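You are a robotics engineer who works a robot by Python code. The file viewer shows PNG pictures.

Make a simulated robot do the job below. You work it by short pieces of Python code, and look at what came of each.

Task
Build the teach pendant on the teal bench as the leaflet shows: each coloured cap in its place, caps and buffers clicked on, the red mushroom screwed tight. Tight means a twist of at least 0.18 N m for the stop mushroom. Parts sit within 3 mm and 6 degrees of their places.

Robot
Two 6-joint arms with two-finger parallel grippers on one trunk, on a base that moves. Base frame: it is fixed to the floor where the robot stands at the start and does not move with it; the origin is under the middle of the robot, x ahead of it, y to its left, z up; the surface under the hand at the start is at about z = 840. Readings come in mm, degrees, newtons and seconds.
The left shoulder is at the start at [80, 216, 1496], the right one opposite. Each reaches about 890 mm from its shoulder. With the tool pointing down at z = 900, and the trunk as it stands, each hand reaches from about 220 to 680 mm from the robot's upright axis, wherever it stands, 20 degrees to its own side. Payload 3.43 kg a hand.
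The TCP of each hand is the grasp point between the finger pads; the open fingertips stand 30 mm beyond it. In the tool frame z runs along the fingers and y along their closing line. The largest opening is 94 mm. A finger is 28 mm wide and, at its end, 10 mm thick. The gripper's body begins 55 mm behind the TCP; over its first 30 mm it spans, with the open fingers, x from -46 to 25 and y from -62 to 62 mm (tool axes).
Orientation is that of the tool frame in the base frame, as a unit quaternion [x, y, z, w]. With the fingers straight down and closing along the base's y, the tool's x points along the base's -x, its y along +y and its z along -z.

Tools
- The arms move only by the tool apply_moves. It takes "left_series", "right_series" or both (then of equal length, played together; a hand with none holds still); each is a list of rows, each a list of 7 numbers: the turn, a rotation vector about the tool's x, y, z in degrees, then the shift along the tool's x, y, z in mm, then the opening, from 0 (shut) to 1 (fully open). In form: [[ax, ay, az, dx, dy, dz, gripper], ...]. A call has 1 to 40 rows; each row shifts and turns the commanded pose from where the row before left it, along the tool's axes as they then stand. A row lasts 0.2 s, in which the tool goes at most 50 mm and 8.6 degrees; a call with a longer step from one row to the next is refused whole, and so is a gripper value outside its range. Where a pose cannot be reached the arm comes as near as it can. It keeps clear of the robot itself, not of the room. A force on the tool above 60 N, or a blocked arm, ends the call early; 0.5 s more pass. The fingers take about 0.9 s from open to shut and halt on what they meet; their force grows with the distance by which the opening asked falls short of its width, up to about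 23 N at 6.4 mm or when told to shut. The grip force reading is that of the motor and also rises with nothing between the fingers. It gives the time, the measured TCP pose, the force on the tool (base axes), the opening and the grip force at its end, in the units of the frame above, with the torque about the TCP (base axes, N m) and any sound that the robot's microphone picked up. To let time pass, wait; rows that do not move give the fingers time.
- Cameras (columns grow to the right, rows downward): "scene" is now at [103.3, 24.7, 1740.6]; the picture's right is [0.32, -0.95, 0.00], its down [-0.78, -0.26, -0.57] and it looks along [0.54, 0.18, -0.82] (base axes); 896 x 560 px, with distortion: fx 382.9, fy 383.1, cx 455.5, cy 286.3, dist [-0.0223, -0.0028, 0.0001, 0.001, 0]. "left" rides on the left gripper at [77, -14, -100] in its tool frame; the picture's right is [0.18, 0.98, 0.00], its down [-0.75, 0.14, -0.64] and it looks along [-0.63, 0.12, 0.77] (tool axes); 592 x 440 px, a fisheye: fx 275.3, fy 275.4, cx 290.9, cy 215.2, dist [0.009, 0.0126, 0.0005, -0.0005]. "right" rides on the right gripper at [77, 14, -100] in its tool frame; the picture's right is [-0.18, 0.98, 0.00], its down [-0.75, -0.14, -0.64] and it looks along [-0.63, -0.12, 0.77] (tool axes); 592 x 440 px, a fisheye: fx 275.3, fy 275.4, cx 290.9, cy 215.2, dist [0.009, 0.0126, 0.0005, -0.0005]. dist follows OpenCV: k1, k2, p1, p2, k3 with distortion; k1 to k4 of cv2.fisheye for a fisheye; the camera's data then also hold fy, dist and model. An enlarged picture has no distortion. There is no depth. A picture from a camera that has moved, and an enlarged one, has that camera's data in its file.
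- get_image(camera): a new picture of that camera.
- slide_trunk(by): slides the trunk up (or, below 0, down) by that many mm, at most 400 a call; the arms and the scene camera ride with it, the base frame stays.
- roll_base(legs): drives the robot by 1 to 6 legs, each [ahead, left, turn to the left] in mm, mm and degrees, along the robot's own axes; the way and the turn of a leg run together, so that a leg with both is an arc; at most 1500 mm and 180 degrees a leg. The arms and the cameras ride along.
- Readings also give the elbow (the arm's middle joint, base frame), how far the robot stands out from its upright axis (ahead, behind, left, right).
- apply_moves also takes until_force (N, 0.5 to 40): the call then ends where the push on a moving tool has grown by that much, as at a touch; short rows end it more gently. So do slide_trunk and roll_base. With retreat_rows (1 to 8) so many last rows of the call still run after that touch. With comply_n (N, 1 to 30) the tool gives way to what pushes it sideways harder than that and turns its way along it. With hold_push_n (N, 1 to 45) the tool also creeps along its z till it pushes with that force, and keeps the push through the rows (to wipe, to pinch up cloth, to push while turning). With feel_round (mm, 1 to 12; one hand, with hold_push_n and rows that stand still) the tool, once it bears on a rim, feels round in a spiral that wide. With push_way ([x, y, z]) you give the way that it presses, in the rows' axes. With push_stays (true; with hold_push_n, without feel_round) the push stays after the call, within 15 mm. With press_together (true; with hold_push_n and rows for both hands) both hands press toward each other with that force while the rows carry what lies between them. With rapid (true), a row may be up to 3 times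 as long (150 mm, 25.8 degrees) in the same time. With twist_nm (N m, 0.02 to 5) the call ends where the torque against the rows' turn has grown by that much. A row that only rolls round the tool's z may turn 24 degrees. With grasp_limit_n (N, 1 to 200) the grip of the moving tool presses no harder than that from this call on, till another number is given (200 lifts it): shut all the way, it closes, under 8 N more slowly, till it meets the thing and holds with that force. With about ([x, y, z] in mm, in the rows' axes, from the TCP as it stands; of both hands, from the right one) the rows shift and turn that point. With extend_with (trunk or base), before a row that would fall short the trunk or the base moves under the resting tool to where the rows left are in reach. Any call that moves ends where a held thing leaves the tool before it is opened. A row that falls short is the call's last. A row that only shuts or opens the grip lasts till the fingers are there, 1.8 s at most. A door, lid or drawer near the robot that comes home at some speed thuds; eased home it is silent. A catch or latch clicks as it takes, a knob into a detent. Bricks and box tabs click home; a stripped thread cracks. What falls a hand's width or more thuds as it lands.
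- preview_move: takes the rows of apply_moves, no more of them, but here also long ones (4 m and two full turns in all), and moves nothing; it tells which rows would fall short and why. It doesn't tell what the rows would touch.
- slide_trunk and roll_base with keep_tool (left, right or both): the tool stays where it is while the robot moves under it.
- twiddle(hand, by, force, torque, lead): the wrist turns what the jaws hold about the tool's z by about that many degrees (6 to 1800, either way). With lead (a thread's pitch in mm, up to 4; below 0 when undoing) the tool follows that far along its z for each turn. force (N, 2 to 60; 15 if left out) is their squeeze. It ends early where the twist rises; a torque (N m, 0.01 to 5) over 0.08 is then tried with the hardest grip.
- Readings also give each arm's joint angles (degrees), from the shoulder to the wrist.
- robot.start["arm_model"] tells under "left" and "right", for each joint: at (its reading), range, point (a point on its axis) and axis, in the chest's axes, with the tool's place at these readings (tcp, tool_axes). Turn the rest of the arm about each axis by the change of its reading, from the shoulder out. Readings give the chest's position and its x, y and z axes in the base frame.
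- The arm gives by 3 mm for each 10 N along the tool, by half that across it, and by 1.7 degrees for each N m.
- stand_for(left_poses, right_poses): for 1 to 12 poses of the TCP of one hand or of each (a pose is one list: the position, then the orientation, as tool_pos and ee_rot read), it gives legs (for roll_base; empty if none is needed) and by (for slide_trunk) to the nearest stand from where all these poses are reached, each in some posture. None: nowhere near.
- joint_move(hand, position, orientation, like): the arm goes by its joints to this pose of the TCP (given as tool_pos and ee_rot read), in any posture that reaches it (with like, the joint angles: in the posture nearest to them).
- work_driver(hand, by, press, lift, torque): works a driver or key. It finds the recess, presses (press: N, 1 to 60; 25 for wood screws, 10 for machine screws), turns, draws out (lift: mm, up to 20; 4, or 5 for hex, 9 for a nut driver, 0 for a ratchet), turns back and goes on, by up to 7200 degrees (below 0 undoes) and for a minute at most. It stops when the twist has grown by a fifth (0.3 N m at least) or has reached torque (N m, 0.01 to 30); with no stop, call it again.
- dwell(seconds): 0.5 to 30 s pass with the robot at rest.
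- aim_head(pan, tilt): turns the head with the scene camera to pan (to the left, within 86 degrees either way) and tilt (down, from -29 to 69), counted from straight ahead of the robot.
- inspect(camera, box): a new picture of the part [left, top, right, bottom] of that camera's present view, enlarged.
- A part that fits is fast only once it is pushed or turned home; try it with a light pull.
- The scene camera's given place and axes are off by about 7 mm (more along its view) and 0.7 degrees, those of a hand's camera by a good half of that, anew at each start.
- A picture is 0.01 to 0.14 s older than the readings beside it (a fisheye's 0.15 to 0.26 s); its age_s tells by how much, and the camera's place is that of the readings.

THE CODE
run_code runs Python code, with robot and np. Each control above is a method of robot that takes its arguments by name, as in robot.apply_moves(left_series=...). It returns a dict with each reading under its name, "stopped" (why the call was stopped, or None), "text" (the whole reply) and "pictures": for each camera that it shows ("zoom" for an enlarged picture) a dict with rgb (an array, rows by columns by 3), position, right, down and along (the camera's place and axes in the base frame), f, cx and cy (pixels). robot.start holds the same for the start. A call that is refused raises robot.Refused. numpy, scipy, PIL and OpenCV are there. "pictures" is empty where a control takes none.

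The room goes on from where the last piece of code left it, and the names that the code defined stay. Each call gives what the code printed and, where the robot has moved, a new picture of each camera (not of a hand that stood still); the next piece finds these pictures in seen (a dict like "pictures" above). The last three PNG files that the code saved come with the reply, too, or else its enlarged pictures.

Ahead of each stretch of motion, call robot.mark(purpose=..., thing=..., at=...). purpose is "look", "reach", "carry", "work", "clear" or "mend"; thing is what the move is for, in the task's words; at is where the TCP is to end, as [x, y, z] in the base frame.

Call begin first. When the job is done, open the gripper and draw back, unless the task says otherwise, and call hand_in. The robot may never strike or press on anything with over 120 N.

Request:
begin()

```text
The code runs in /workdir/runs/start0.
time_s: 0.0
left_tool_pos: [490.8, 433.4, 1062.6]
left_ee_rot: [0.0, 1.0, 0.0, 0.0]
left_contact_force: [-0.3, -0.4, -0.1]
left_wrist_torque: [-0.01, -0.01, 0.01]
left_grip_width: 94.2
left_grip_force: 0.0
left_joint angles: [27.9, 20.4, 0.0, 94.5, 0.0, -114.8, -27.9]
left_elbow: [220.7, 290.8, 1169.4]
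right_tool_pos: [531.7, 21.7, 1084.0]
right_ee_rot: [-0.001, 1.0, -0.001, 0.0]
right_contact_force: [-0.2, 0.0, 0.4]
right_wrist_torque: [0.01, 0.02, 0.0]
right_grip_width: 93.6
right_grip_force: 0.0
right_joint angles: [-27.7, 28.3, 0.0, 85.7, 0.0, -114.0, 27.7]
right_elbow: [260.7, -120.3, 1193.8]
trunk travel left (down, up): [-827.0, 13.0]
robot x, y, heading: [-0.5, 0.9, 0.2]
stands out: [584.0, 332.0, 495.0, 310.0]
chest position: [-0.6, 0.9, 1495.8]
chest axes: [[1.0, 0.0, -0.0002], [0.0, 1.0, -0.0001], [0.0002, 0.0001, 1.0]]
head pan, tilt: [18.6, 54.9]
at 0 s; pictures: scene, right, left
```

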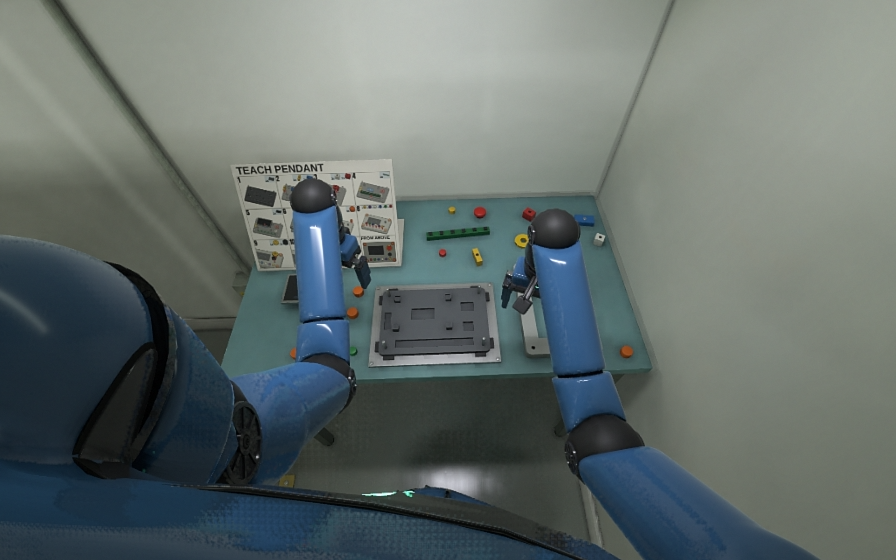

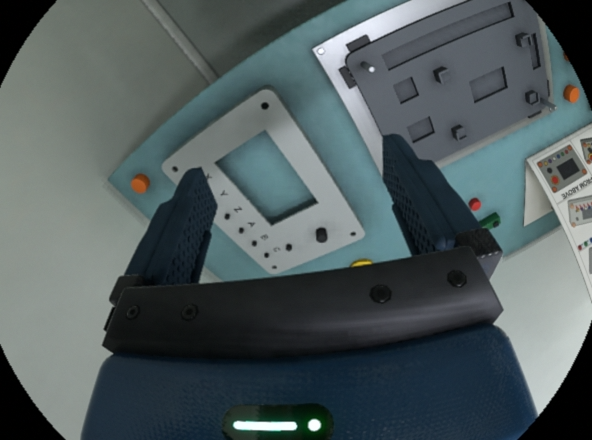

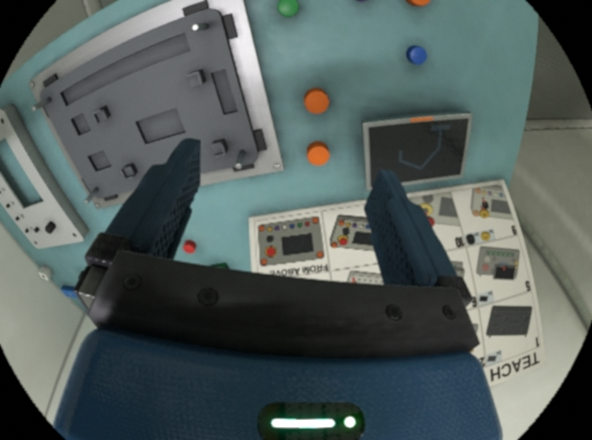

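```python
import json
from PIL import Image
print(robot.start.keys())
print(robot.start['arm_model'])
for k,v in robot.start['pictures'].items(): print(k,{a:b for a,b in v.items() if a!='rgb'})
r=robot.inspect(camera='scene',box=[225,150,415,280])
print(r['text'])
print({a:b for a,b in r['pictures']['zoom'].items() if a!='rgb'}, r['pictures']['zoom']['rgb'].shape)
r=robot.inspect(camera='scene',box=[400,185,660,385])
r=robot.inspect(camera='left',box=[240,170,560,400])
```

```text
dict_keys(['stopped', 'text', 'time_s', 'left_tool_pos', 'left_ee_rot', 'left_contact_force', 'left_wrist_torque', 'left_grip_width', 'left_grip_force', 'left_joint angles', 'left_elbow', 'right_tool_pos', 'right_ee_rot', 'right_contact_force', 'right_wrist_torque', 'right_grip_width', 'right_grip_force', 'right_joint angles', 'right_elbow', 'trunk travel left (down, up)', 'robot x, y, heading', 'stands out', 'chest position', 'chest axes', 'head pan, tilt', 'pictures', 'arm_model'])
{'left': {'at': [27.87, 20.37, 0.0, 94.48, 0.0, -114.85, -27.87], 'range': [[-107.0, 107.0], [-66.0, 124.0], [0.0, 0.0], [2.0, 147.0], [-164.0, 164.0], [-115.0, 115.0], [-172.0, 172.0]], 'point': [[79.6, 215.5, 102.1], [79.6, 215.5, 0.3], [113.1, 233.2, -101.7], [221.9, 290.7, -326.6], [317.2, 341.1, -317.4], [490.4, 432.7, -226.6], [490.4, 432.7, -296.6]], 'axis': [[-0.0002, -0.0001, 1.0], [0.4675, -0.884, 0.0], [0.0, 0.0, 0.0], [0.4675, -0.884, 0.0], [-0.802, -0.4242, -0.4205], [0.4675, -0.884, 0.0], [-0.0003, -0.0002, 1.0]], 'slides': [False, False, False, False, False, False, False], 'tcp': [490.4, 432.7, -431.6], 'tool_axes': [[-1.0, 0.0, -0.0003], [0.0, 1.0, 0.0002], [0.0003, 0.0002, -1.0]]}, 'right': {'at': [-27.69, 28.3, 0.0, 85.74, -0.01, -114.03, 27.69], 'range': [[-107.0, 107.0], [-66.0, 124.0], [0.0, 0.0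], [2.0, 147.0], [-164.0, 164.0], [-115.0, 115.0], [-172.0, 172.0]], 'point': [[79.6, -215.8, 102.1], [79.6, -215.8, 0.2], [125.3, -191.8, -95.5], [260.7, -120.8, -301.3], [356.2, -70.7, -293.7], [530.9, 21.0, -205.7], [530.9, 21.0, -275.7]], 'axis': [[0.0002, 0.0001, -1.0], [0.4646, -0.8855, 0.0], [0.0, 0.0, 0.0], [0.4646, -0.8855, 0.0], [0.8086, 0.4243, 0.4075], [0.4646, -0.8855, 0.0001], [0.0003, 0.0001, -1.0]], 'slides': [False, False, False, False, False, False, False], 'tcp': [530.9, 21.0, -410.7], 'tool_axes': [[-1.0, 0.0, -0.0003], [0.0, 1.0, 0.0001], [0.0003, 0.0001, -1.0]]}}
scene {'position': array([ 103.3,   24.7, 1740.6]), 'right': array([ 0.3195, -0.9476,  0.    ]), 'down': array([-0.7754, -0.2615, -0.5748]), 'along': array([ 0.5447,  0.1836, -0.8183]), 'f': 382.9, 'cx': 455.5, 'cy': 286.3, 'fy': 383.1, 'dist': array([-0.0223, -0.0028,  0.0001,  0.001 ,  0.    ]), 'model': 'radial', 'age_s': 0.127}
right {'position': array([ 454.8,   34.8, 1185.1]), 'right': array([ 1.851e-01,  9.827e-01, -2.000e-04]), 'down': array([ 0.7535, -0.1418,  0.642 ]), 'along': array([ 0.6308, -0.119 , -0.7667]), 'f': 275.3, 'cx': 290.9, 'cy': 215.2, 'fy': 275.4, 'dist': array([ 0.009 ,  0.0126,  0.0005, -0.0005]), 'model': 'fisheye', 'age_s': 0.201}
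left {'position': array([ 414.8,  419.5, 1163.1]), 'right': array([-1.850e-01,  9.827e-01, -1.000e-04]), 'down': array([0.7534, 0.142 , 0.642 ]), 'along': array([ 0.6309,  0.1187, -0.7667]), 'f': 275.3, 'cx': 290.9, 'cy': 215.2, 'fy': 275.4, 'dist': array([ 0.009 ,  0.0126,  0.0005, -0.0005]), 'model': 'fisheye', 'age_s': 0.183}
4.28 times; it has an f, cx and cy of its own
{'position': array([ 103.3,   24.7, 1740.6]), 'right': array([ 0.3195, -0.9476,  0.    ]), 'down': array([-0.7754, -0.2615, -0.5748]), 'along': array([ 0.5447,  0.1836, -0.8183]), 'f': 1637.0, 'cx': 1034.3, 'cy': 590.1, 'age_s': 0.127} (563, 896, 3)
at 0 s; pictures: 002_zoom.png, 003_zoom.png, 004_zoom.png
```

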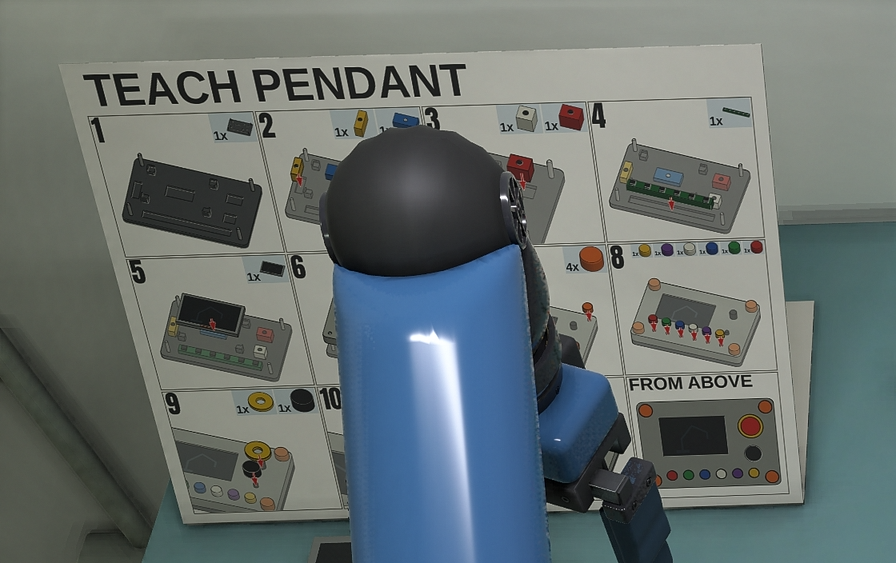

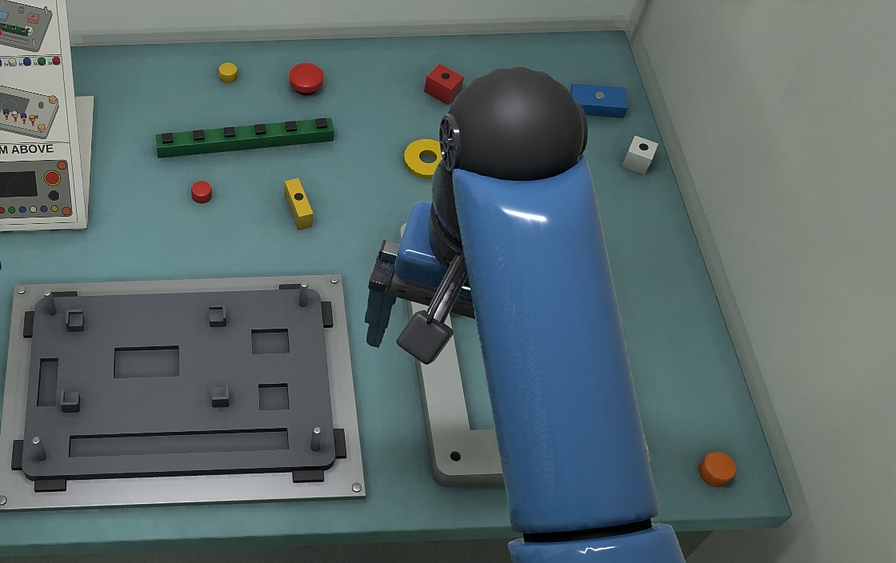

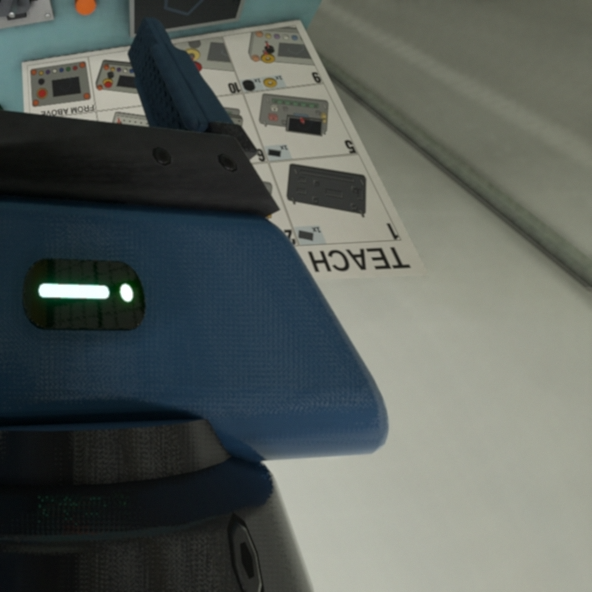

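```python
import cv2, os
print(os.getcwd(), os.listdir('.'))
Z={}
def zoom(cam,box,name=None):
    r=robot.inspect(camera=cam,box=list(map(int,box)))
    p=r['pictures']['zoom']
    if name: Z[name]=p
    return p
zoom('scene',[325,165,405,215],'l34')
zoom('scene',[325,200,405,275],'l8')
zoom('scene',[235,165,315,270],'l159')
```

```text
/workdir/runs/start0 ['now.json', '.link', '.new', '.mark', '.shown', 'printed.txt', 'pics']
at 0 s; pictures: 005_zoom.png, 006_zoom.png, 007_zoom.png
```

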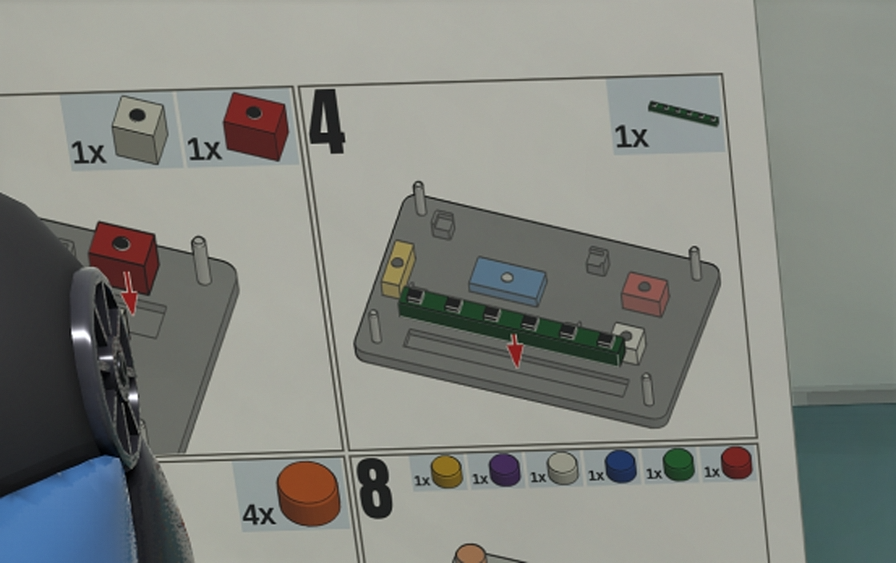

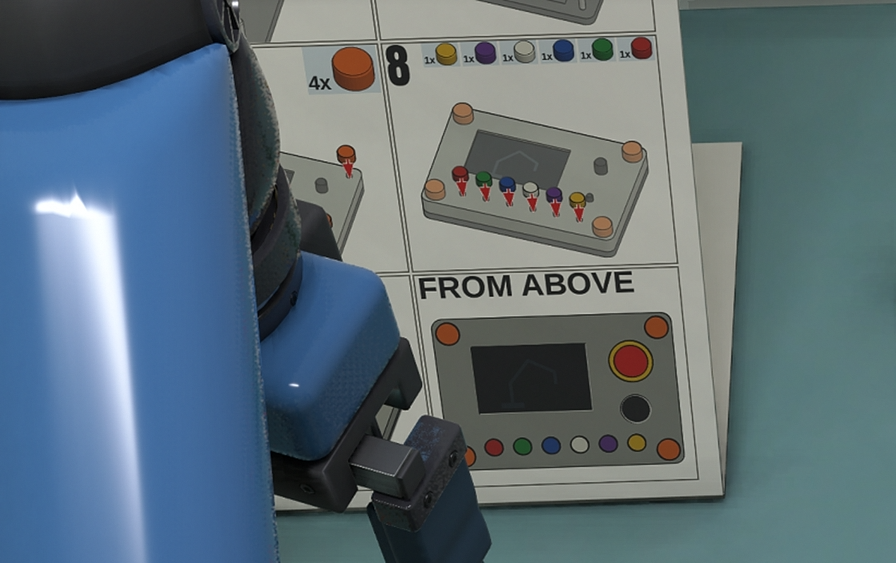

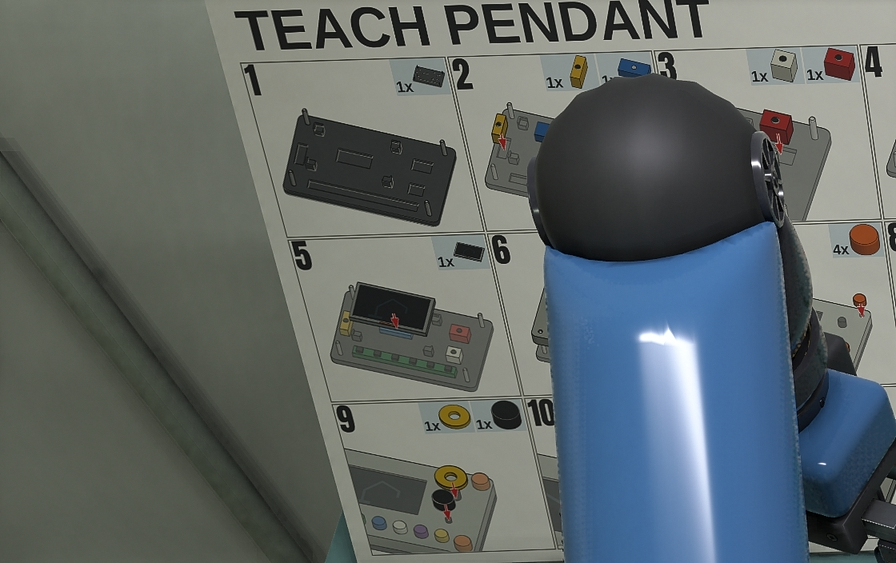

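```python
zoom('scene',[215,260,385,390],'bl')
zoom('scene',[362,275,512,372],'base')
zoom('left',[230,0,560,220],'ll')
```

```text
at 0 s; pictures: 008_zoom.png, 009_zoom.png, 010_zoom.png
```

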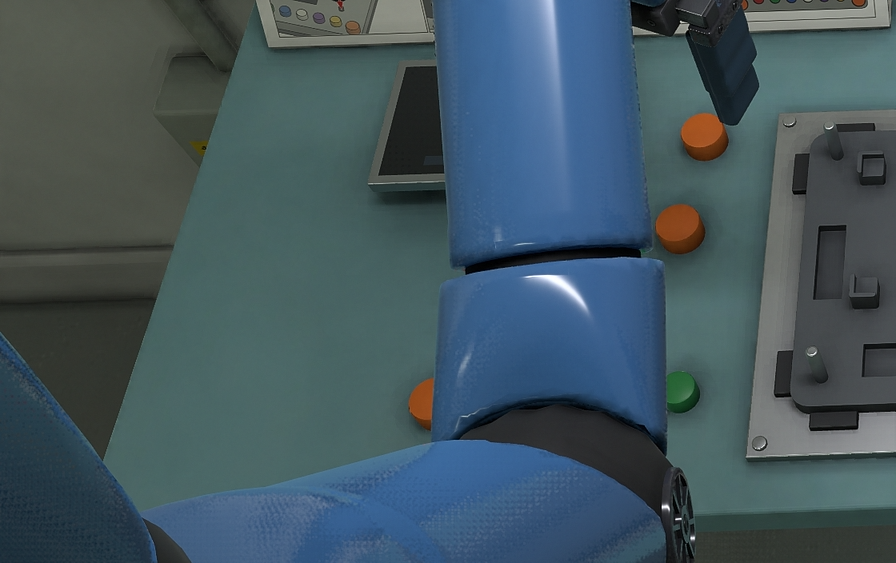

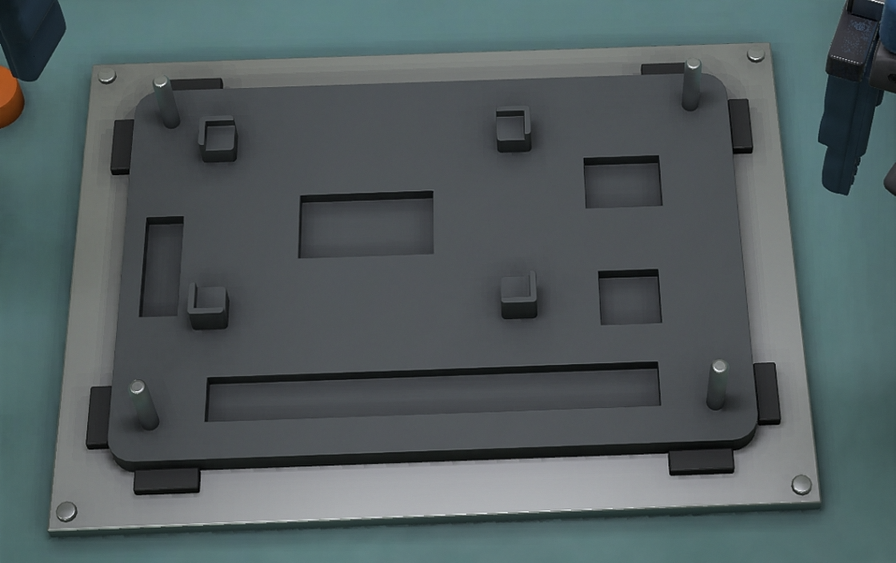

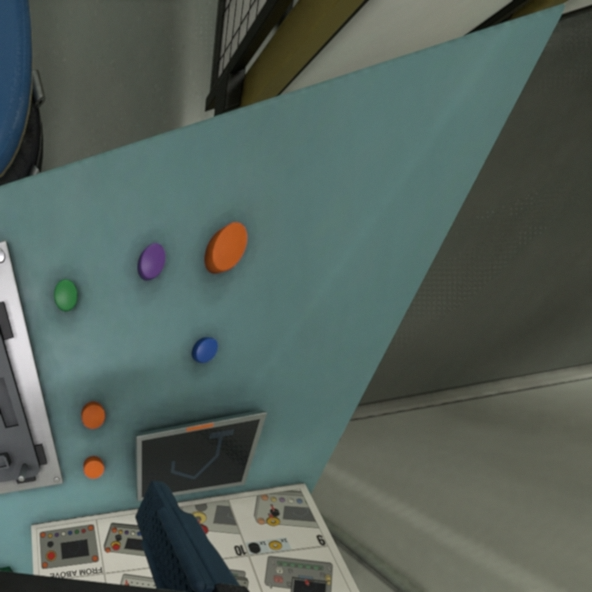

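```python
from scipy.spatial.transform import Rotation as Rot
np.set_printoptions(precision=2,suppress=True,linewidth=160)
def ray(p,u,v):
    K=np.array([[p['f'],0,p['cx']],[0,p.get('fy',p['f']),p['cy']],[0,0,1.]])
    pt=np.array([[[u,v]]],float)
    m=p.get('model')
    if m=='fisheye':
        xd=(u-p['cx'])/p['f']; yd=(v-p['cy'])/p['fy']; rd=np.hypot(xd,yd); th=rd; k=p['dist']
        for _ in range(20):
            t2=th*th
            f=th*(1+k[0]*t2+k[1]*t2**2+k[2]*t2**3+k[3]*t2**4)-rd
            df=1+3*k[0]*t2+5*k[1]*t2**2+7*k[2]*t2**3+9*k[3]*t2**4
            th-=f/df
        s=np.sin(th)/max(rd,1e-9); c=np.array([xd*s,yd*s,np.cos(th)])
    elif m=='radial':
        x,y=cv2.undistortPoints(pt,K,np.array(p['dist'],float))[0,0]; c=np.array([x,y,1])
    else:
        c=np.array([(u-p['cx'])/p['f'],(v-p['cy'])/p['f'],1])
    d=c[0]*np.array(p['right'])+c[1]*np.array(p['down'])+c[2]*np.array(p['along'])
    return np.array(p['position'],float),d/np.linalg.norm(d)
def onz(p,u,v,z):
    o,d=ray(p,u,v); return o+d*(z-o[2])/d[2]
def proj(p,X):
    X=np.atleast_2d(X)-np.array(p['position']); c=np.stack([X@p['right'],X@p['down'],X@p['along']],1)
    m=p.get('model')
    if m=='fisheye':
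        r=np.hypot(c[:,0],c[:,1]); th=np.arctan2(r,c[:,2]); k=p['dist']; t2=th*th
        rd=th*(1+k[0]*t2+k[1]*t2**2+k[2]*t2**3+k[3]*t2**4); s=rd/np.maximum(r,1e-9)
        o=np.stack([p['cx']+p['f']*c[:,0]*s,p['cy']+p['fy']*c[:,1]*s],1)
    elif m=='radial':
        K=np.array([[p['f'],0,p['cx']],[0,p['fy'],p['cy']],[0,0,1.]])
        o=cv2.projectPoints(c.reshape(-1,1,3),np.zeros(3),np.zeros(3),K,np.array(p['dist'],float))[0].reshape(-1,2)
    else:
        o=np.stack([p['cx']+p['f']*c[:,0]/c[:,2],p['cy']+p['f']*c[:,1]/c[:,2]],1)
    return o
def tri(rays):
    A=np.zeros((3,3));b=np.zeros(3)
    for o,d in rays:
        M=np.eye(3)-np.outer(d,d);A+=M;b+=M@o
    X=np.linalg.solve(A,b)
    return X,[float(np.linalg.norm(np.cross(X-o,d))) for o,d in rays]
S0=robot.start['pictures']
sc=S0['scene']
for n,(u,v,z) in dict(benchFR=(651,369,840),benchBR=(595,195,840),benchF1=(360,379,840),benchL=(222,370,840),benchBL=(253,270,840),
   yblock=(477,255,855),blue=(585,219,850),white=(600,237,860),red=(529,212,860),strip1=(427,235,850),strip2=(490,230,850),ycap=(452,209,850),mush=(480,212,855),rcap=(442,252,850),ring=(522,240,845),
   buf1=(627,350,855),buf2=(358,291,855),buf3=(352,312,855),buf4=(294,353,855),gcap=(352,351,850),leafBL=(258,271,840),leafBR=(401,266,840),cover=(527,355,845)).items():
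    print(n,onz(sc,u,v,z))
b=Z['base']
for n,(u,v) in dict(s1=(107,76),s2=(756,55),s3=(801,484),s4=(66,511)).items(): print(n,onz(b,u,v,848))
print(tri([ray(b,107,76),ray(S0['left'],276,166)]))
print(tri([ray(b,801,484),ray(S0['right'],321,51),ray(S0['left'],33,84)]))
```

```text
benchFR [ 619.28 -318.78  840.  ]
benchBR [1223.71 -107.81  840.  ]
benchF1 [363.28 360.69 840.  ]
benchL [271.16 701.8  840.  ]
benchBL [565.83 819.18 840.  ]
yblock [822.04 198.95 855.  ]
blue [1084.01  -89.    850.  ]
white [1009.41 -142.33  860.  ]
red [1046.22   89.89  860.  ]
strip1 [853.96 372.21 850.  ]
strip2 [937.73 190.56 850.  ]
ycap [989.04 335.59 850.  ]
mush [1000.1   242.38  855.  ]
rcap [803.49 303.96 850.  ]
ring [933.37  85.2  845.  ]
buf1 [ 644.65 -252.45  855.  ]
buf2 [590.04 477.73 855.  ]
buf3 [522.86 461.66 855.  ]
buf4 [366.74 545.08 855.  ]
gcap [421.11 410.14 850.  ]
leafBL [567.46 802.53 840.  ]
leafBR [720.95 404.77 840.  ]
cover [555.44 -14.59 845.  ]
s1 [621.18 431.34 848.  ]
s2 [734.95 133.39 848.  ]
s3 [521.03  53.14 848.  ]
s4 [407.69 349.98 848.  ]
(array([614.52, 434.06, 836.82]), [11.368904587934027, 11.368904587934262])
(array([502.47,  58.9 , 857.12]), [14.35771300058653, 9.028354520049975, 6.482519642907314])
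at 0 s; pictures: none, as the robot has not moved
```

```python
from scipy.optimize import least_squares
AM=robot.start['arm_model']
def fk_chest(h,q,full=False):
    m=AM[h]; R=np.eye(3); t=np.zeros(3); pts=[]
    for i in range(7):
        p=np.array(m['point'][i]); pts.append(R@p+t)
        ax=np.array(m['axis'][i])
        if np.linalg.norm(ax)<.5: continue
        Ri=Rot.from_rotvec(ax/np.linalg.norm(ax)*np.radians(q[i]-m['at'][i])).as_matrix()
        t=R@(p-Ri@p)+t; R=R@Ri
    P=R@np.array(m['tcp'])+t; RR=R@np.array(m['tool_axes']).T
    return (P,RR,pts) if full else (P,RR)
print(fk_chest('left',AM['left']['at']))
print(fk_chest('left',[0,0,0,2,0,0,0],True))
print(fk_chest('right',[0,0,0,90,0,0,0],True))
TH=np.radians(20.6)
def Rdown(yaw): # yaw deg about base z of the default down orientation
    return Rot.from_euler('z',yaw,degrees=True).as_matrix()@np.diag([-1.,1,-1])
def pose(p,R): return list(map(float,p))+list(map(float,Rot.from_matrix(R).as_quat()))
for n,p in dict(blue=(1084,-89,875),white=(1009,-142,875),red=(1046,90,875),ycap=(989,336,875),yb=(822,199,875)).items():
    r=robot.stand_for(right_poses=[pose(p,Rdown(20.6)),pose((571,242,880),Rdown(20.6))])
    print(n,r['text'])
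zoom('right',[0,0,300,200],'r1');zoom('right',[100,60,400,300],'r2');zoom('scene',[250,360,620,560],'floor')
```

```text
(array([ 490.4,  432.7, -431.6]), array([[-1.,  0.,  0.],
       [ 0.,  1.,  0.],
       [-0.,  0., -1.]]))
(array([  98.04,  215.54, -885.79]), array([[-1.  , -0.  ,  0.04],
       [ 0.  ,  1.  ,  0.  ],
       [-0.04,  0.  , -1.  ]]), [array([ 79.6, 215.5, 102.1]), array([ 79.6 , 215.51,   0.3 ]), array([  79.61,  215.51, -108.51]), array([ 116.68,  215.5 , -362.18]), array([  83.3 ,  215.51, -465.1 ]), array([  90.88,  215.54, -680.91]), array([  93.32,  215.55, -750.87])])
(array([ 639.34, -215.78, -399.27]), array([[ 0., -0.,  1.],
       [ 0.,  1.,  0.],
       [-1.,  0.,  0.]]), [array([  79.6, -215.8,  102.1]), array([  79.6 , -215.79,    0.2 ]), array([  79.67, -215.76, -108.53]), array([ 116.71, -215.77, -362.22]), array([ 218.3 , -215.78, -399.21]), array([ 434.34, -215.77, -399.23]), array([ 504.34, -215.76, -399.24])])
blue legs: [[300.0, -75.0, 0.0], [0.0, 0.0, 60.0]]
by: -100.0
white legs: [[300.0, -75.0, 0.0], [0.0, 0.0, 60.0]]
by: -100.0
red legs: [[300.0, 0.0, 0.0], [0.0, 0.0, 60.0]]
by: -100.0
ycap legs: None
by: None
yb legs: [[300.0, 75.0, 0.0], [0.0, 0.0, 30.0]]
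by: -100.0
at 0 s; pictures: scene, 016_zoom.png, 017_zoom.png, 018_zoom.png
```

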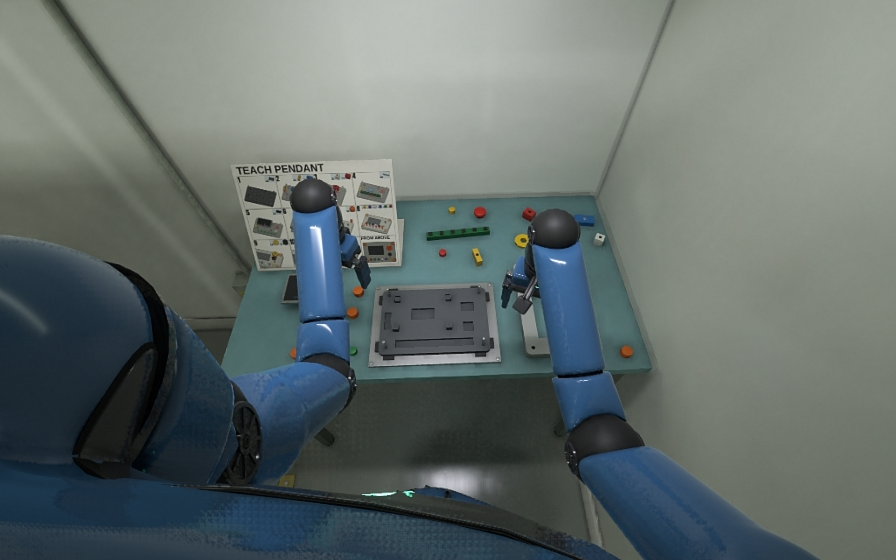

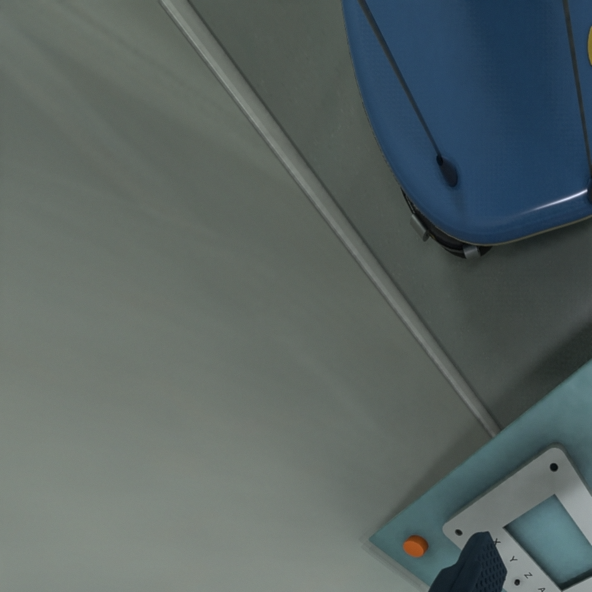

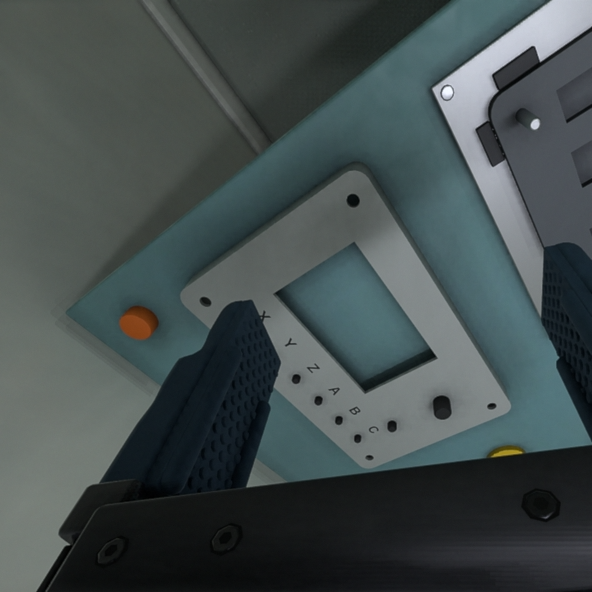

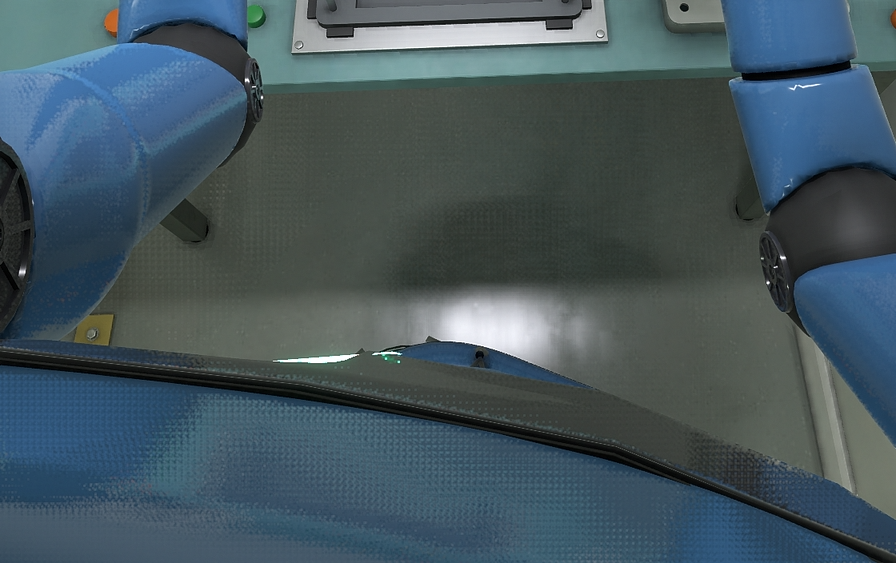

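```python
def Bf(P):  # to bench axes a,l
    P=np.array(P,float); c,s=np.cos(TH),np.sin(TH); return np.array([c*P[0]+s*P[1],-s*P[0]+c*P[1],P[2]])
def W(a,l,z):
    c,s=np.cos(TH),np.sin(TH); return np.array([c*a-s*l,s*a+c*l,z])
f=Z['floor']
for n,(u,v) in dict(legL=(196,238),legR=(748,217),wall1=(797,330),wall2=(835,480),post=(92,330)).items(): print(n,Bf(onz(f,u,v,0)))
for z in (100,200,300): print(z,onz(Z['r1'],480,245,z),onz(Z['r1'],590,220,z),onz(Z['r1'],345,10,z),onz(f,440,342,z))
print('wall',Bf(onz(Z['r1'],490,438,0)),Bf(onz(Z['r1'],165,5,0)))
zoom('right',[150,0,592,120],'r3');zoom('left',[0,0,400,120],'l3');zoom('scene',[560,170,680,390],'rw')
```

```text
legL [513.69 522.99   0.  ]
legR [ 515.62 -484.14    0.  ]
wall1 [ 327.64 -532.65    0.  ]
wall2 [ 113.89 -545.38    0.  ]
post [369.23 678.02  -0.  ]
100 [ 196.59 -179.54  100.  ] [209.8  104.09 100.  ] [-117.51 -311.    100.  ] [270.71 181.85 100.  ]
200 [ 220.38 -159.78  200.  ] [232.38  97.7  200.  ] [ -64.77 -279.13  200.  ] [260.5  172.27 200.  ]
300 [ 244.18 -140.03  300.  ] [254.95  91.32 300.  ] [ -12.03 -247.26  300.  ] [250.3 162.7 300. ]
wall [ 469.68 -567.17    0.  ] [-474.6 -572.1    0. ]
at 0 s; pictures: 020_zoom.png, 021_zoom.png, 022_zoom.png
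```

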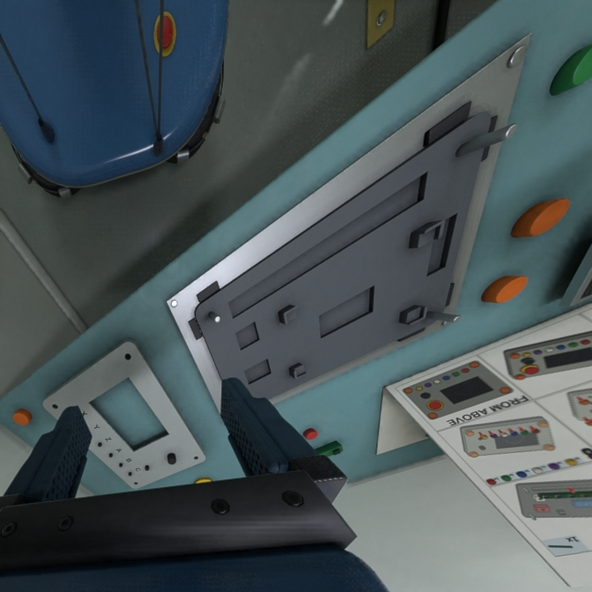

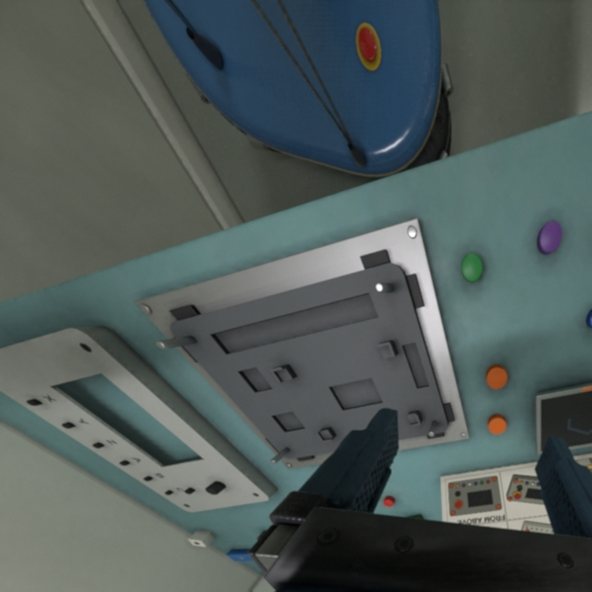

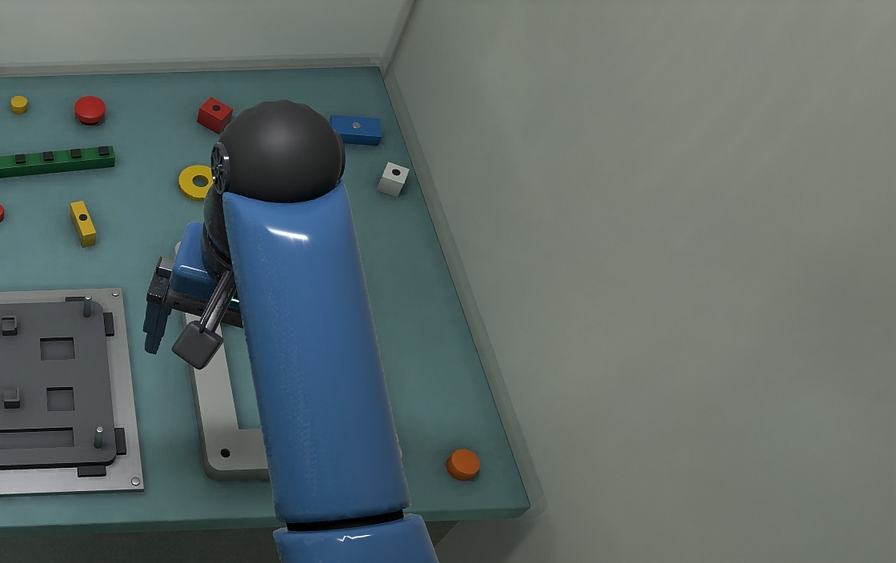

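```python
ST=dict(robot.start)
def upd(r):
    global ST
    for k,v in r.items():
        if k not in('pictures',): ST[k]=v
    return r
def cur(h): return np.array(ST[h+'_tool_pos'],float),Rot.from_quat(ST[h+'_ee_rot']).as_matrix()
def row(p0,R0,p1,R1,g): return list(map(float,np.degrees(Rot.from_matrix(R0.T@R1).as_rotvec())))+list(map(float,R0.T@(np.array(p1)-p0)))+[float(g)]
def ik_chest(h,P,R,q0=None):
    m=AM[h]; idx=[0,1,3,4,5,6]; lo=np.array([m['range'][i][0] for i in idx]); hi=np.array([m['range'][i][1] for i in idx])
    def res(x):
        q=np.zeros(7);q[idx]=x;p,r=fk_chest(h,q)
        return np.r_[p-P,200*Rot.from_matrix(r.T@R).as_rotvec()]
    x0=np.clip(np.array(q0 if q0 is not None else m['at'])[idx],lo+.1,hi-.1)
    s=least_squares(res,x0,bounds=(lo,hi)); q=np.zeros(7);q[idx]=s.x
    return q,float(np.linalg.norm(s.fun))
for h in('right','left'):
  p0,R0=cur(h)
  for (x,y,z,yaw) in [(220,0,930,0),(220,100,930,0),(220,-100,930,0),(220,0,930,90),(220,0,930,-90),(220,100,930,90),(220,-100,930,-90),(180,0,930,0),(180,0,930,90),(180,0,930,-90)]:
    r=robot.preview_move(**{h+'_series':[row(p0,R0,(x,y,z),Rdown(yaw),1)]})
    q,e=ik_chest(h,np.array([x,y,z-1495.8]),Rdown(yaw))
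    print(h,x,y,z,yaw,'|',r['text'][:200].replace('\n',' '),q.round(0),round(e,1))
print('leaflet top',Bf(tri([ray(sc,231,165),ray(S0['left'],541,374)])[0]),tri([ray(sc,231,165),ray(S0['left'],541,374)])[1])
```

```text
right 220 0 930 0 | every row is in reach [-57. -16.   0. 112.  -0. -96.  57.] 0.0
right 220 100 930 0 | right hand would fall short: row 1 (row 1: the arm would meet the robot's body; short by 43.0 mm and 0.0 degrees; no clear posture reaches the last pose from here; it does with the base 0.0 mm ahead a [-66.  -2.   0.  99.   0. -97.  66.] 0.0
right 220 -100 930 0 | every row is in reach [-40. -28.   0. 120.  -0. -92.  40.] 0.0
right 220 0 930 90 | every row is in reach [-57. -16.   0. 112.  -0. -96. -33.] 0.0
right 220 0 930 -90 | every row is in reach [-57. -16.   0. 112.  -0. -96. 147.] 0.0
right 220 100 930 90 | right hand would fall short: row 1 (row 1: the arm would meet the robot's body; short by 43.0 mm and 11.0 degrees; no clear posture reaches the last pose from here; it does with the base 0.0 mm ahead  [-66.  -2.   0.  99.   0. -97. -24.] 0.0
right 220 -100 930 -90 | every row is in reach [-40. -28.   0. 120.  -0. -92. 130.] 0.0
right 180 0 930 0 | right hand would fall short: row 1 (row 1: the arm would meet the robot's body; short by 21.0 mm and 0.0 degrees; no clear posture reaches the last pose from here; it does with the base -71.0 mm ahead [-65. -19.   0. 114.   0. -96.  65.] 0.0
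right 180 0 930 90 | right hand would fall short: row 1 (row 1: the arm would meet the robot's body; short by 16.0 mm and 4.0 degrees; no clear posture reaches the last pose from here; it does with the base 0.0 mm ahead a [-65. -19.   0. 114.   0. -96. -25.] 0.0
right 180 0 930 -90 | right hand would fall short: row 1 (row 1: the arm would meet the robot's body; short by 16.0 mm and 4.0 degrees; no clear posture reaches the last pose from here; it does with the base 0.0 mm ahead a [-65. -19.   0. 114.   0. -96. 155.] 0.0
left 220 0 930 0 | every row is in reach [-57. -16.   0. 112.   0. -96.  57.] 0.0
left 220 100 930 0 | every row is in reach [-39. -28.   0. 120.   0. -92.  39.] 0.0
left 220 -100 930 0 | left hand would fall short: row 1 (row 1: joint 5 at its end (1 is at the shoulder); short by 566.0 mm and 0.0 degrees; no clear posture reaches the last pose from here; it does with the base -71.0 mm [-66.  -2.   0.  99.   0. -97.  66.] 0.0
left 220 0 930 90 | every row is in reach [-57. -16.   0. 112.   0. -96. 147.] 0.0
left 220 0 930 -90 | every row is in reach [-57. -16.   0. 112.   0. -96. -33.] 0.0
left 220 100 930 90 | every row is in reach [-39. -28.   0. 120.   0. -92. 129.] 0.0
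left 220 -100 930 -90 | left hand would fall short: row 1 (row 1: joint 5 at its end (1 is at the shoulder); short by 566.0 mm and 83.0 degrees; no clear posture reaches the last pose from here; it does with the base -71.0 m [-66.  -2.   0.  99.   0. -97. -24.] 0.0
left 180 0 930 0 | left hand would fall short: row 1 (row 1: joint 5 at its end (1 is at the shoulder); short by 500.0 mm and 0.0 degrees; no clear posture reaches the last pose from here; it does with the base -100.0 m [-65. -19.   0. 114.   0. -96.  65.] 0.0
left 180 0 930 90 | left hand would fall short: row 1 (row 1: joint 5 at its end (1 is at the shoulder); short by 500.0 mm and 82.0 degrees; no clear posture reaches the last pose from here; it does with the base -100.0  [-65. -19.   0. 114.   0. -96. 155.] 0.0
left 180 0 930 -90 | left hand would fall short: row 1 (row 1: joint 5 at its end (1 is at the shoulder); short by 500.0 mm and 82.0 degrees; no clear posture reaches the last pose from here; it does with the base -100.0  [-65. -19.   0. 114.   0. -96. -25.] 0.0
leaflet top [ 935.1   542.26 1122.46] [7.336392929605688, 7.336392929605643]
at 0 s; pictures: scene
```

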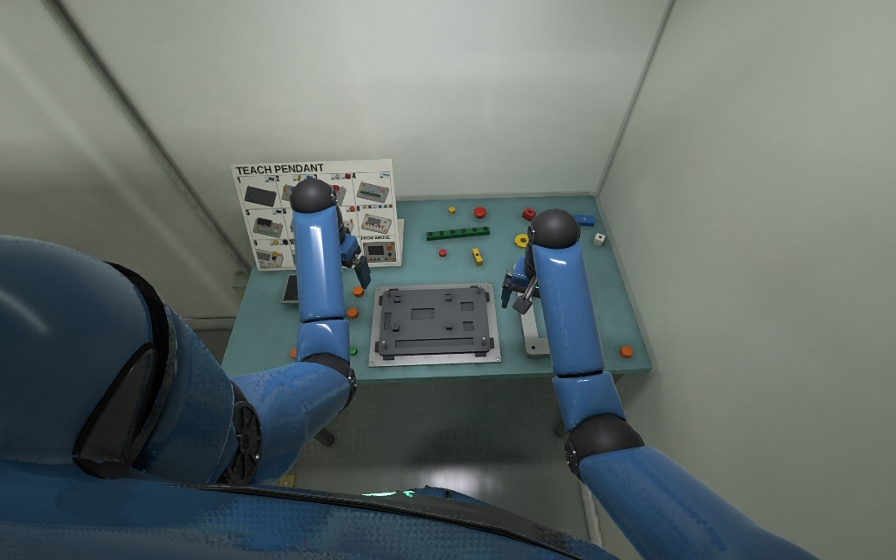

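```python
p0,R0=cur('right')
for z in (900,960,1020):
  for y in (0,40,80,120,160):
    for x in range(180,420,15):
        r=robot.preview_move(right_series=[row(p0,R0,(400,y,z),Rdown(0),1),row(np.array((400,y,z)),Rdown(0),(x,y,z),Rdown(0),1)])
        if 'every row' in r['text']: print(z,y,'min x',x); break
print(r.keys())
```

```text
900 0 min x 210
900 40 min x 225
900 80 min x 255
900 120 min x 300
900 160 min x 330
960 0 min x 210
960 40 min x 225
960 80 min x 255
960 120 min x 300
960 160 min x 330
1020 0 min x 210
1020 40 min x 240
1020 80 min x 255
1020 120 min x 300
1020 160 min x 330
dict_keys(['stopped', 'text', 'every row is in reach', 'pictures'])
at 0 s; pictures: scene
```

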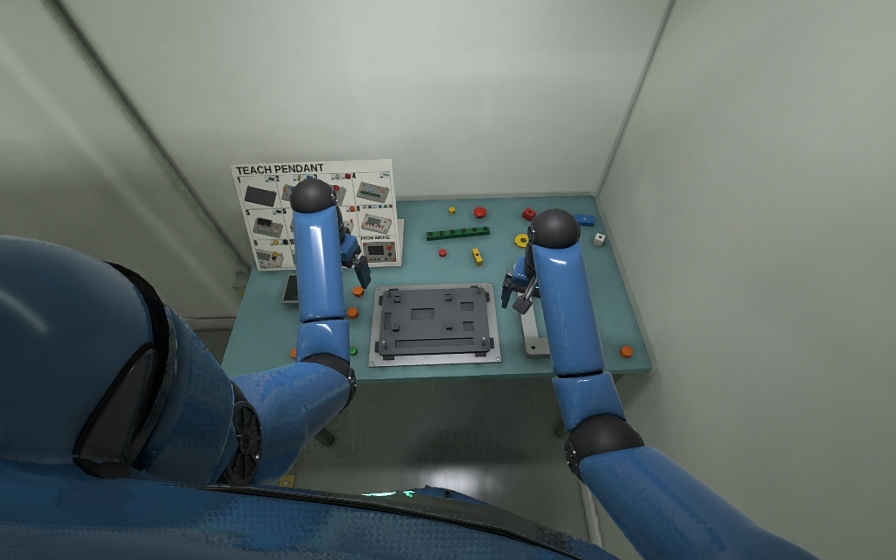

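```python
L0,R0p=S0['left'],S0['right']
b=Z['base']
def show(n,z,*obs):
    print(n,*[Bf(onz(p,u,v,z)).round(0)[:2] for p,u,v in obs])
show('s1',848,(b,107,76),(L0,276,166))
show('s3',848,(b,801,484),(R0p,321,51),(L0,33,84))
show('post nl',882,(b,137,387),(L0,195,27))
show('post nr',882,(b,719,366),(R0p,371,69))
show('post fl',882,(b,161,82),(L0,238,165))
show('post fr',882,(b,694,64))
show('buf2',855,(sc,358,290),(L0,318,155))
show('buf3',855,(sc,352,311),(L0,317,102))
show('buf1',855,(sc,627,350),(R0p,139,183))
show('gcap',851,(sc,352,350),(L0,288,6))
show('bcap',851,(L0,417,55))
show('rcap',851,(sc,442,252),(L0,190,247),(R0p,475,204))
ll=Z['ll']
show('pcap',851,(ll,153,261));show('buf4',855,(ll,229,246))
for uv in [(363,123),(471,113),(462,176)]: show('disp',850,(L0,*uv))
r2=Z['r2']
for uv in [(353,200),(205,301),(370,457),(491,406),(275,293),(355,242),(437,357),(365,392)]: show('cover',862,(r2,*uv))
for uv in [(146,217),(184,216),(179,316),(139,317),(300,196),(433,191),(434,253),(297,258),(584,157),(659,155),(663,206),(586,208),(598,271),(658,269),(662,323),(600,324),(207,378),(658,362),(661,405),(205,422)]: show('pocket',858,(b,*uv))
```

```text
s1 [733. 185.] [710. 196.]
s3 [ 506. -134.] [ 485. -116.] [ 488. -123.]
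post nl [546. 151.] [518. 156.]
post nr [547. -99.] [523. -78.]
post fl [705. 152.] [681. 158.]
post fr [707. -99.]
buf2 [724. 240.] [699. 253.]
buf3 [655. 249.] [630. 260.]
buf1 [ 515. -463.] [ 494. -441.]
gcap [541. 236.] [518. 247.]
bcap [585. 383.]
rcap [858.   2.] [834.  17.] [825.  22.]
pcap [510. 326.]
buf4 [513. 388.]
disp [665. 313.]
disp [662. 466.]
disp [763. 468.]
cover [ 507. -206.]
cover [ 510. -365.]
cover [ 761. -358.]
cover [ 757. -201.]
cover [ 536. -307.]
cover [ 534. -223.]
cover [ 669. -220.]
cover [ 671. -305.]
pocket [646. 158.]
pocket [646. 141.]
pocket [593. 140.]
pocket [593. 158.]
pocket [655.  87.]
pocket [655.  25.]
pocket [622.  25.]
pocket [621.  88.]
pocket [672. -46.]
pocket [672. -82.]
pocket [643. -82.]
pocket [644. -46.]
pocket [610. -50.]
pocket [610. -77.]
pocket [582. -77.]
pocket [582. -50.]
pocket [561. 125.]
pocket [562. -74.]
pocket [541. -74.]
pocket [540. 125.]
at 0 s; pictures: none, as the robot has not moved
```

```python
farR=[(958,-448),(871,-468),(986,-268),(1018,-18),(996,-108),(912,-36)]
nearR=[(616,68),(573,-52),(528,38),(523,-82),(528,-45),(528,21),(494,-441),(600,-215)]
nearL=[(597,161),(630,75),(521,160),(681,160),(683,-85),(528,121),(528,88),(528,54),(528,-12),(518,247),(510,326),(513,388)]
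farL=[(834,17),(815,-88),(712,390)]
def rel(p,F,L,ph):
    c,s=np.cos(np.radians(ph)),np.sin(np.radians(ph)); d=np.array(p)-[F,L]; return np.array([c*d[0]+s*d[1],-s*d[0]+c*d[1]])
def minx(y): return np.interp(y,[-200,-100,0,40,80,120,160,220],[100,150,205,228,255,295,328,375])
out=[]
for ph in range(0,36,5):
  best=None
  for F in range(240,380,5):
    for L in range(-120,140,10):
        m=min([rel(p,F,L,ph)[0]-minx(rel(p,F,L,ph)[1]) for p in nearR]+[rel(p,F,L,ph)[0]-minx(-rel(p,F,L,ph)[1]) for p in nearL+farL])
        if m<12: continue
        rr=[np.linalg.norm(rel(p,F,L,ph)-[80,-216]) for p in farR]
        if best is None or max(rr)<best[0]: best=(max(rr),F,L,m,np.round(rr))
  print(ph,best)
```

```text
0 (np.float64(672.0029761838856), 290, 20, np.float64(14.599999999999994), array([640., 570., 620., 672., 632., 565.]))
5 (np.float64(655.7865748336316), 295, -10, np.float64(14.116738632458379), array([609., 539., 595., 656., 612., 550.]))
10 (np.float64(642.2940921433609), 295, -30, np.float64(14.514119290598586), array([589., 518., 576., 642., 597., 537.]))
15 (np.float64(648.269383954313), 265, -20, np.float64(12.234196232035416), array([609., 540., 591., 648., 606., 542.]))
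20 (np.float64(670.4184236759144), 250, -100, np.float64(12.65613059770864), array([585., 510., 587., 670., 620., 566.]))
25 None
30 None
35 None
at 0 s; pictures: none, as the robot has not moved
```

```python
p0,R0=cur('right')
for yaw in (-25,65,-115):
 for z in (940,1010):
  o=[]
  for y in (-140,-100,-60,-20):
    for x in range(110,420,10):
        r=robot.preview_move(right_series=[row(p0,R0,(400,y,z),Rdown(yaw),1),row(np.array((400,y,z)),Rdown(yaw),(x,y,z),Rdown(yaw),1)])
        if 'every row' in r['text']: o.append((y,x)); break
  print(yaw,z,o)
```

```text
-25 940 [(-140, 190), (-100, 190), (-60, 190), (-20, 190)]
-25 1010 [(-140, 190), (-100, 190), (-60, 190), (-20, 190)]
65 940 [(-140, 150), (-100, 160), (-60, 170), (-20, 190)]
65 1010 [(-140, 150), (-100, 160), (-60, 170), (-20, 190)]
-115 940 [(-140, 150), (-100, 160), (-60, 180), (-20, 210)]
-115 1010 [(-140, 150), (-100, 160), (-60, 180), (-20, 210)]
at 0 s; pictures: scene
```

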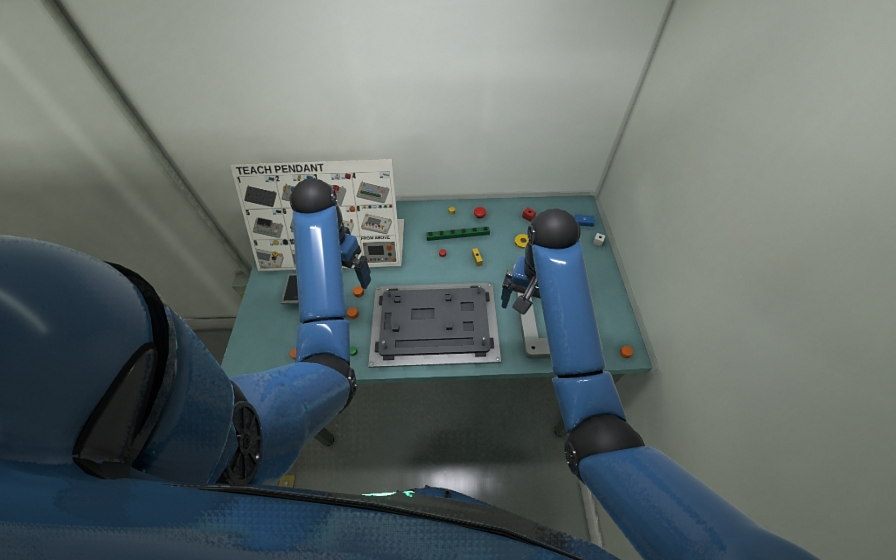

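```python
p0,R0=cur('right')
for z in (900,850,800,750,700):
  o=[]
  for y in (-216,-170,-140,-100,-60):
    for x in range(20,420,15):
        r=robot.preview_move(right_series=[row(p0,R0,(330,y,z+60),Rdown(0),1),row(np.array((330,y,z+60)),Rdown(0),(x,y,z),Rdown(0),1)])
        if 'every row' in r['text']: o.append((y,x)); break
  print(z,o)
print(onz(Z['r3'],100,0,300),onz(Z['l3'],300,0,300))
```

```text
900 [(-216, 20), (-170, 110), (-140, 200), (-100, 200), (-60, 200)]
850 [(-216, 20), (-170, 110), (-140, 200), (-100, 200), (-60, 200)]
800 [(-216, 20), (-170, 110), (-140, 200), (-100, 200), (-60, 200)]
750 [(-216, 20), (-170, 110), (-140, 200), (-100, 200), (-60, 200)]
700 [(-216, 20), (-170, 110), (-140, 200), (-100, 200), (-60, 200)]
[ 30.24  16.43 300.  ] [ 77.24  32.71 300.  ]
at 0 s; pictures: scene
```

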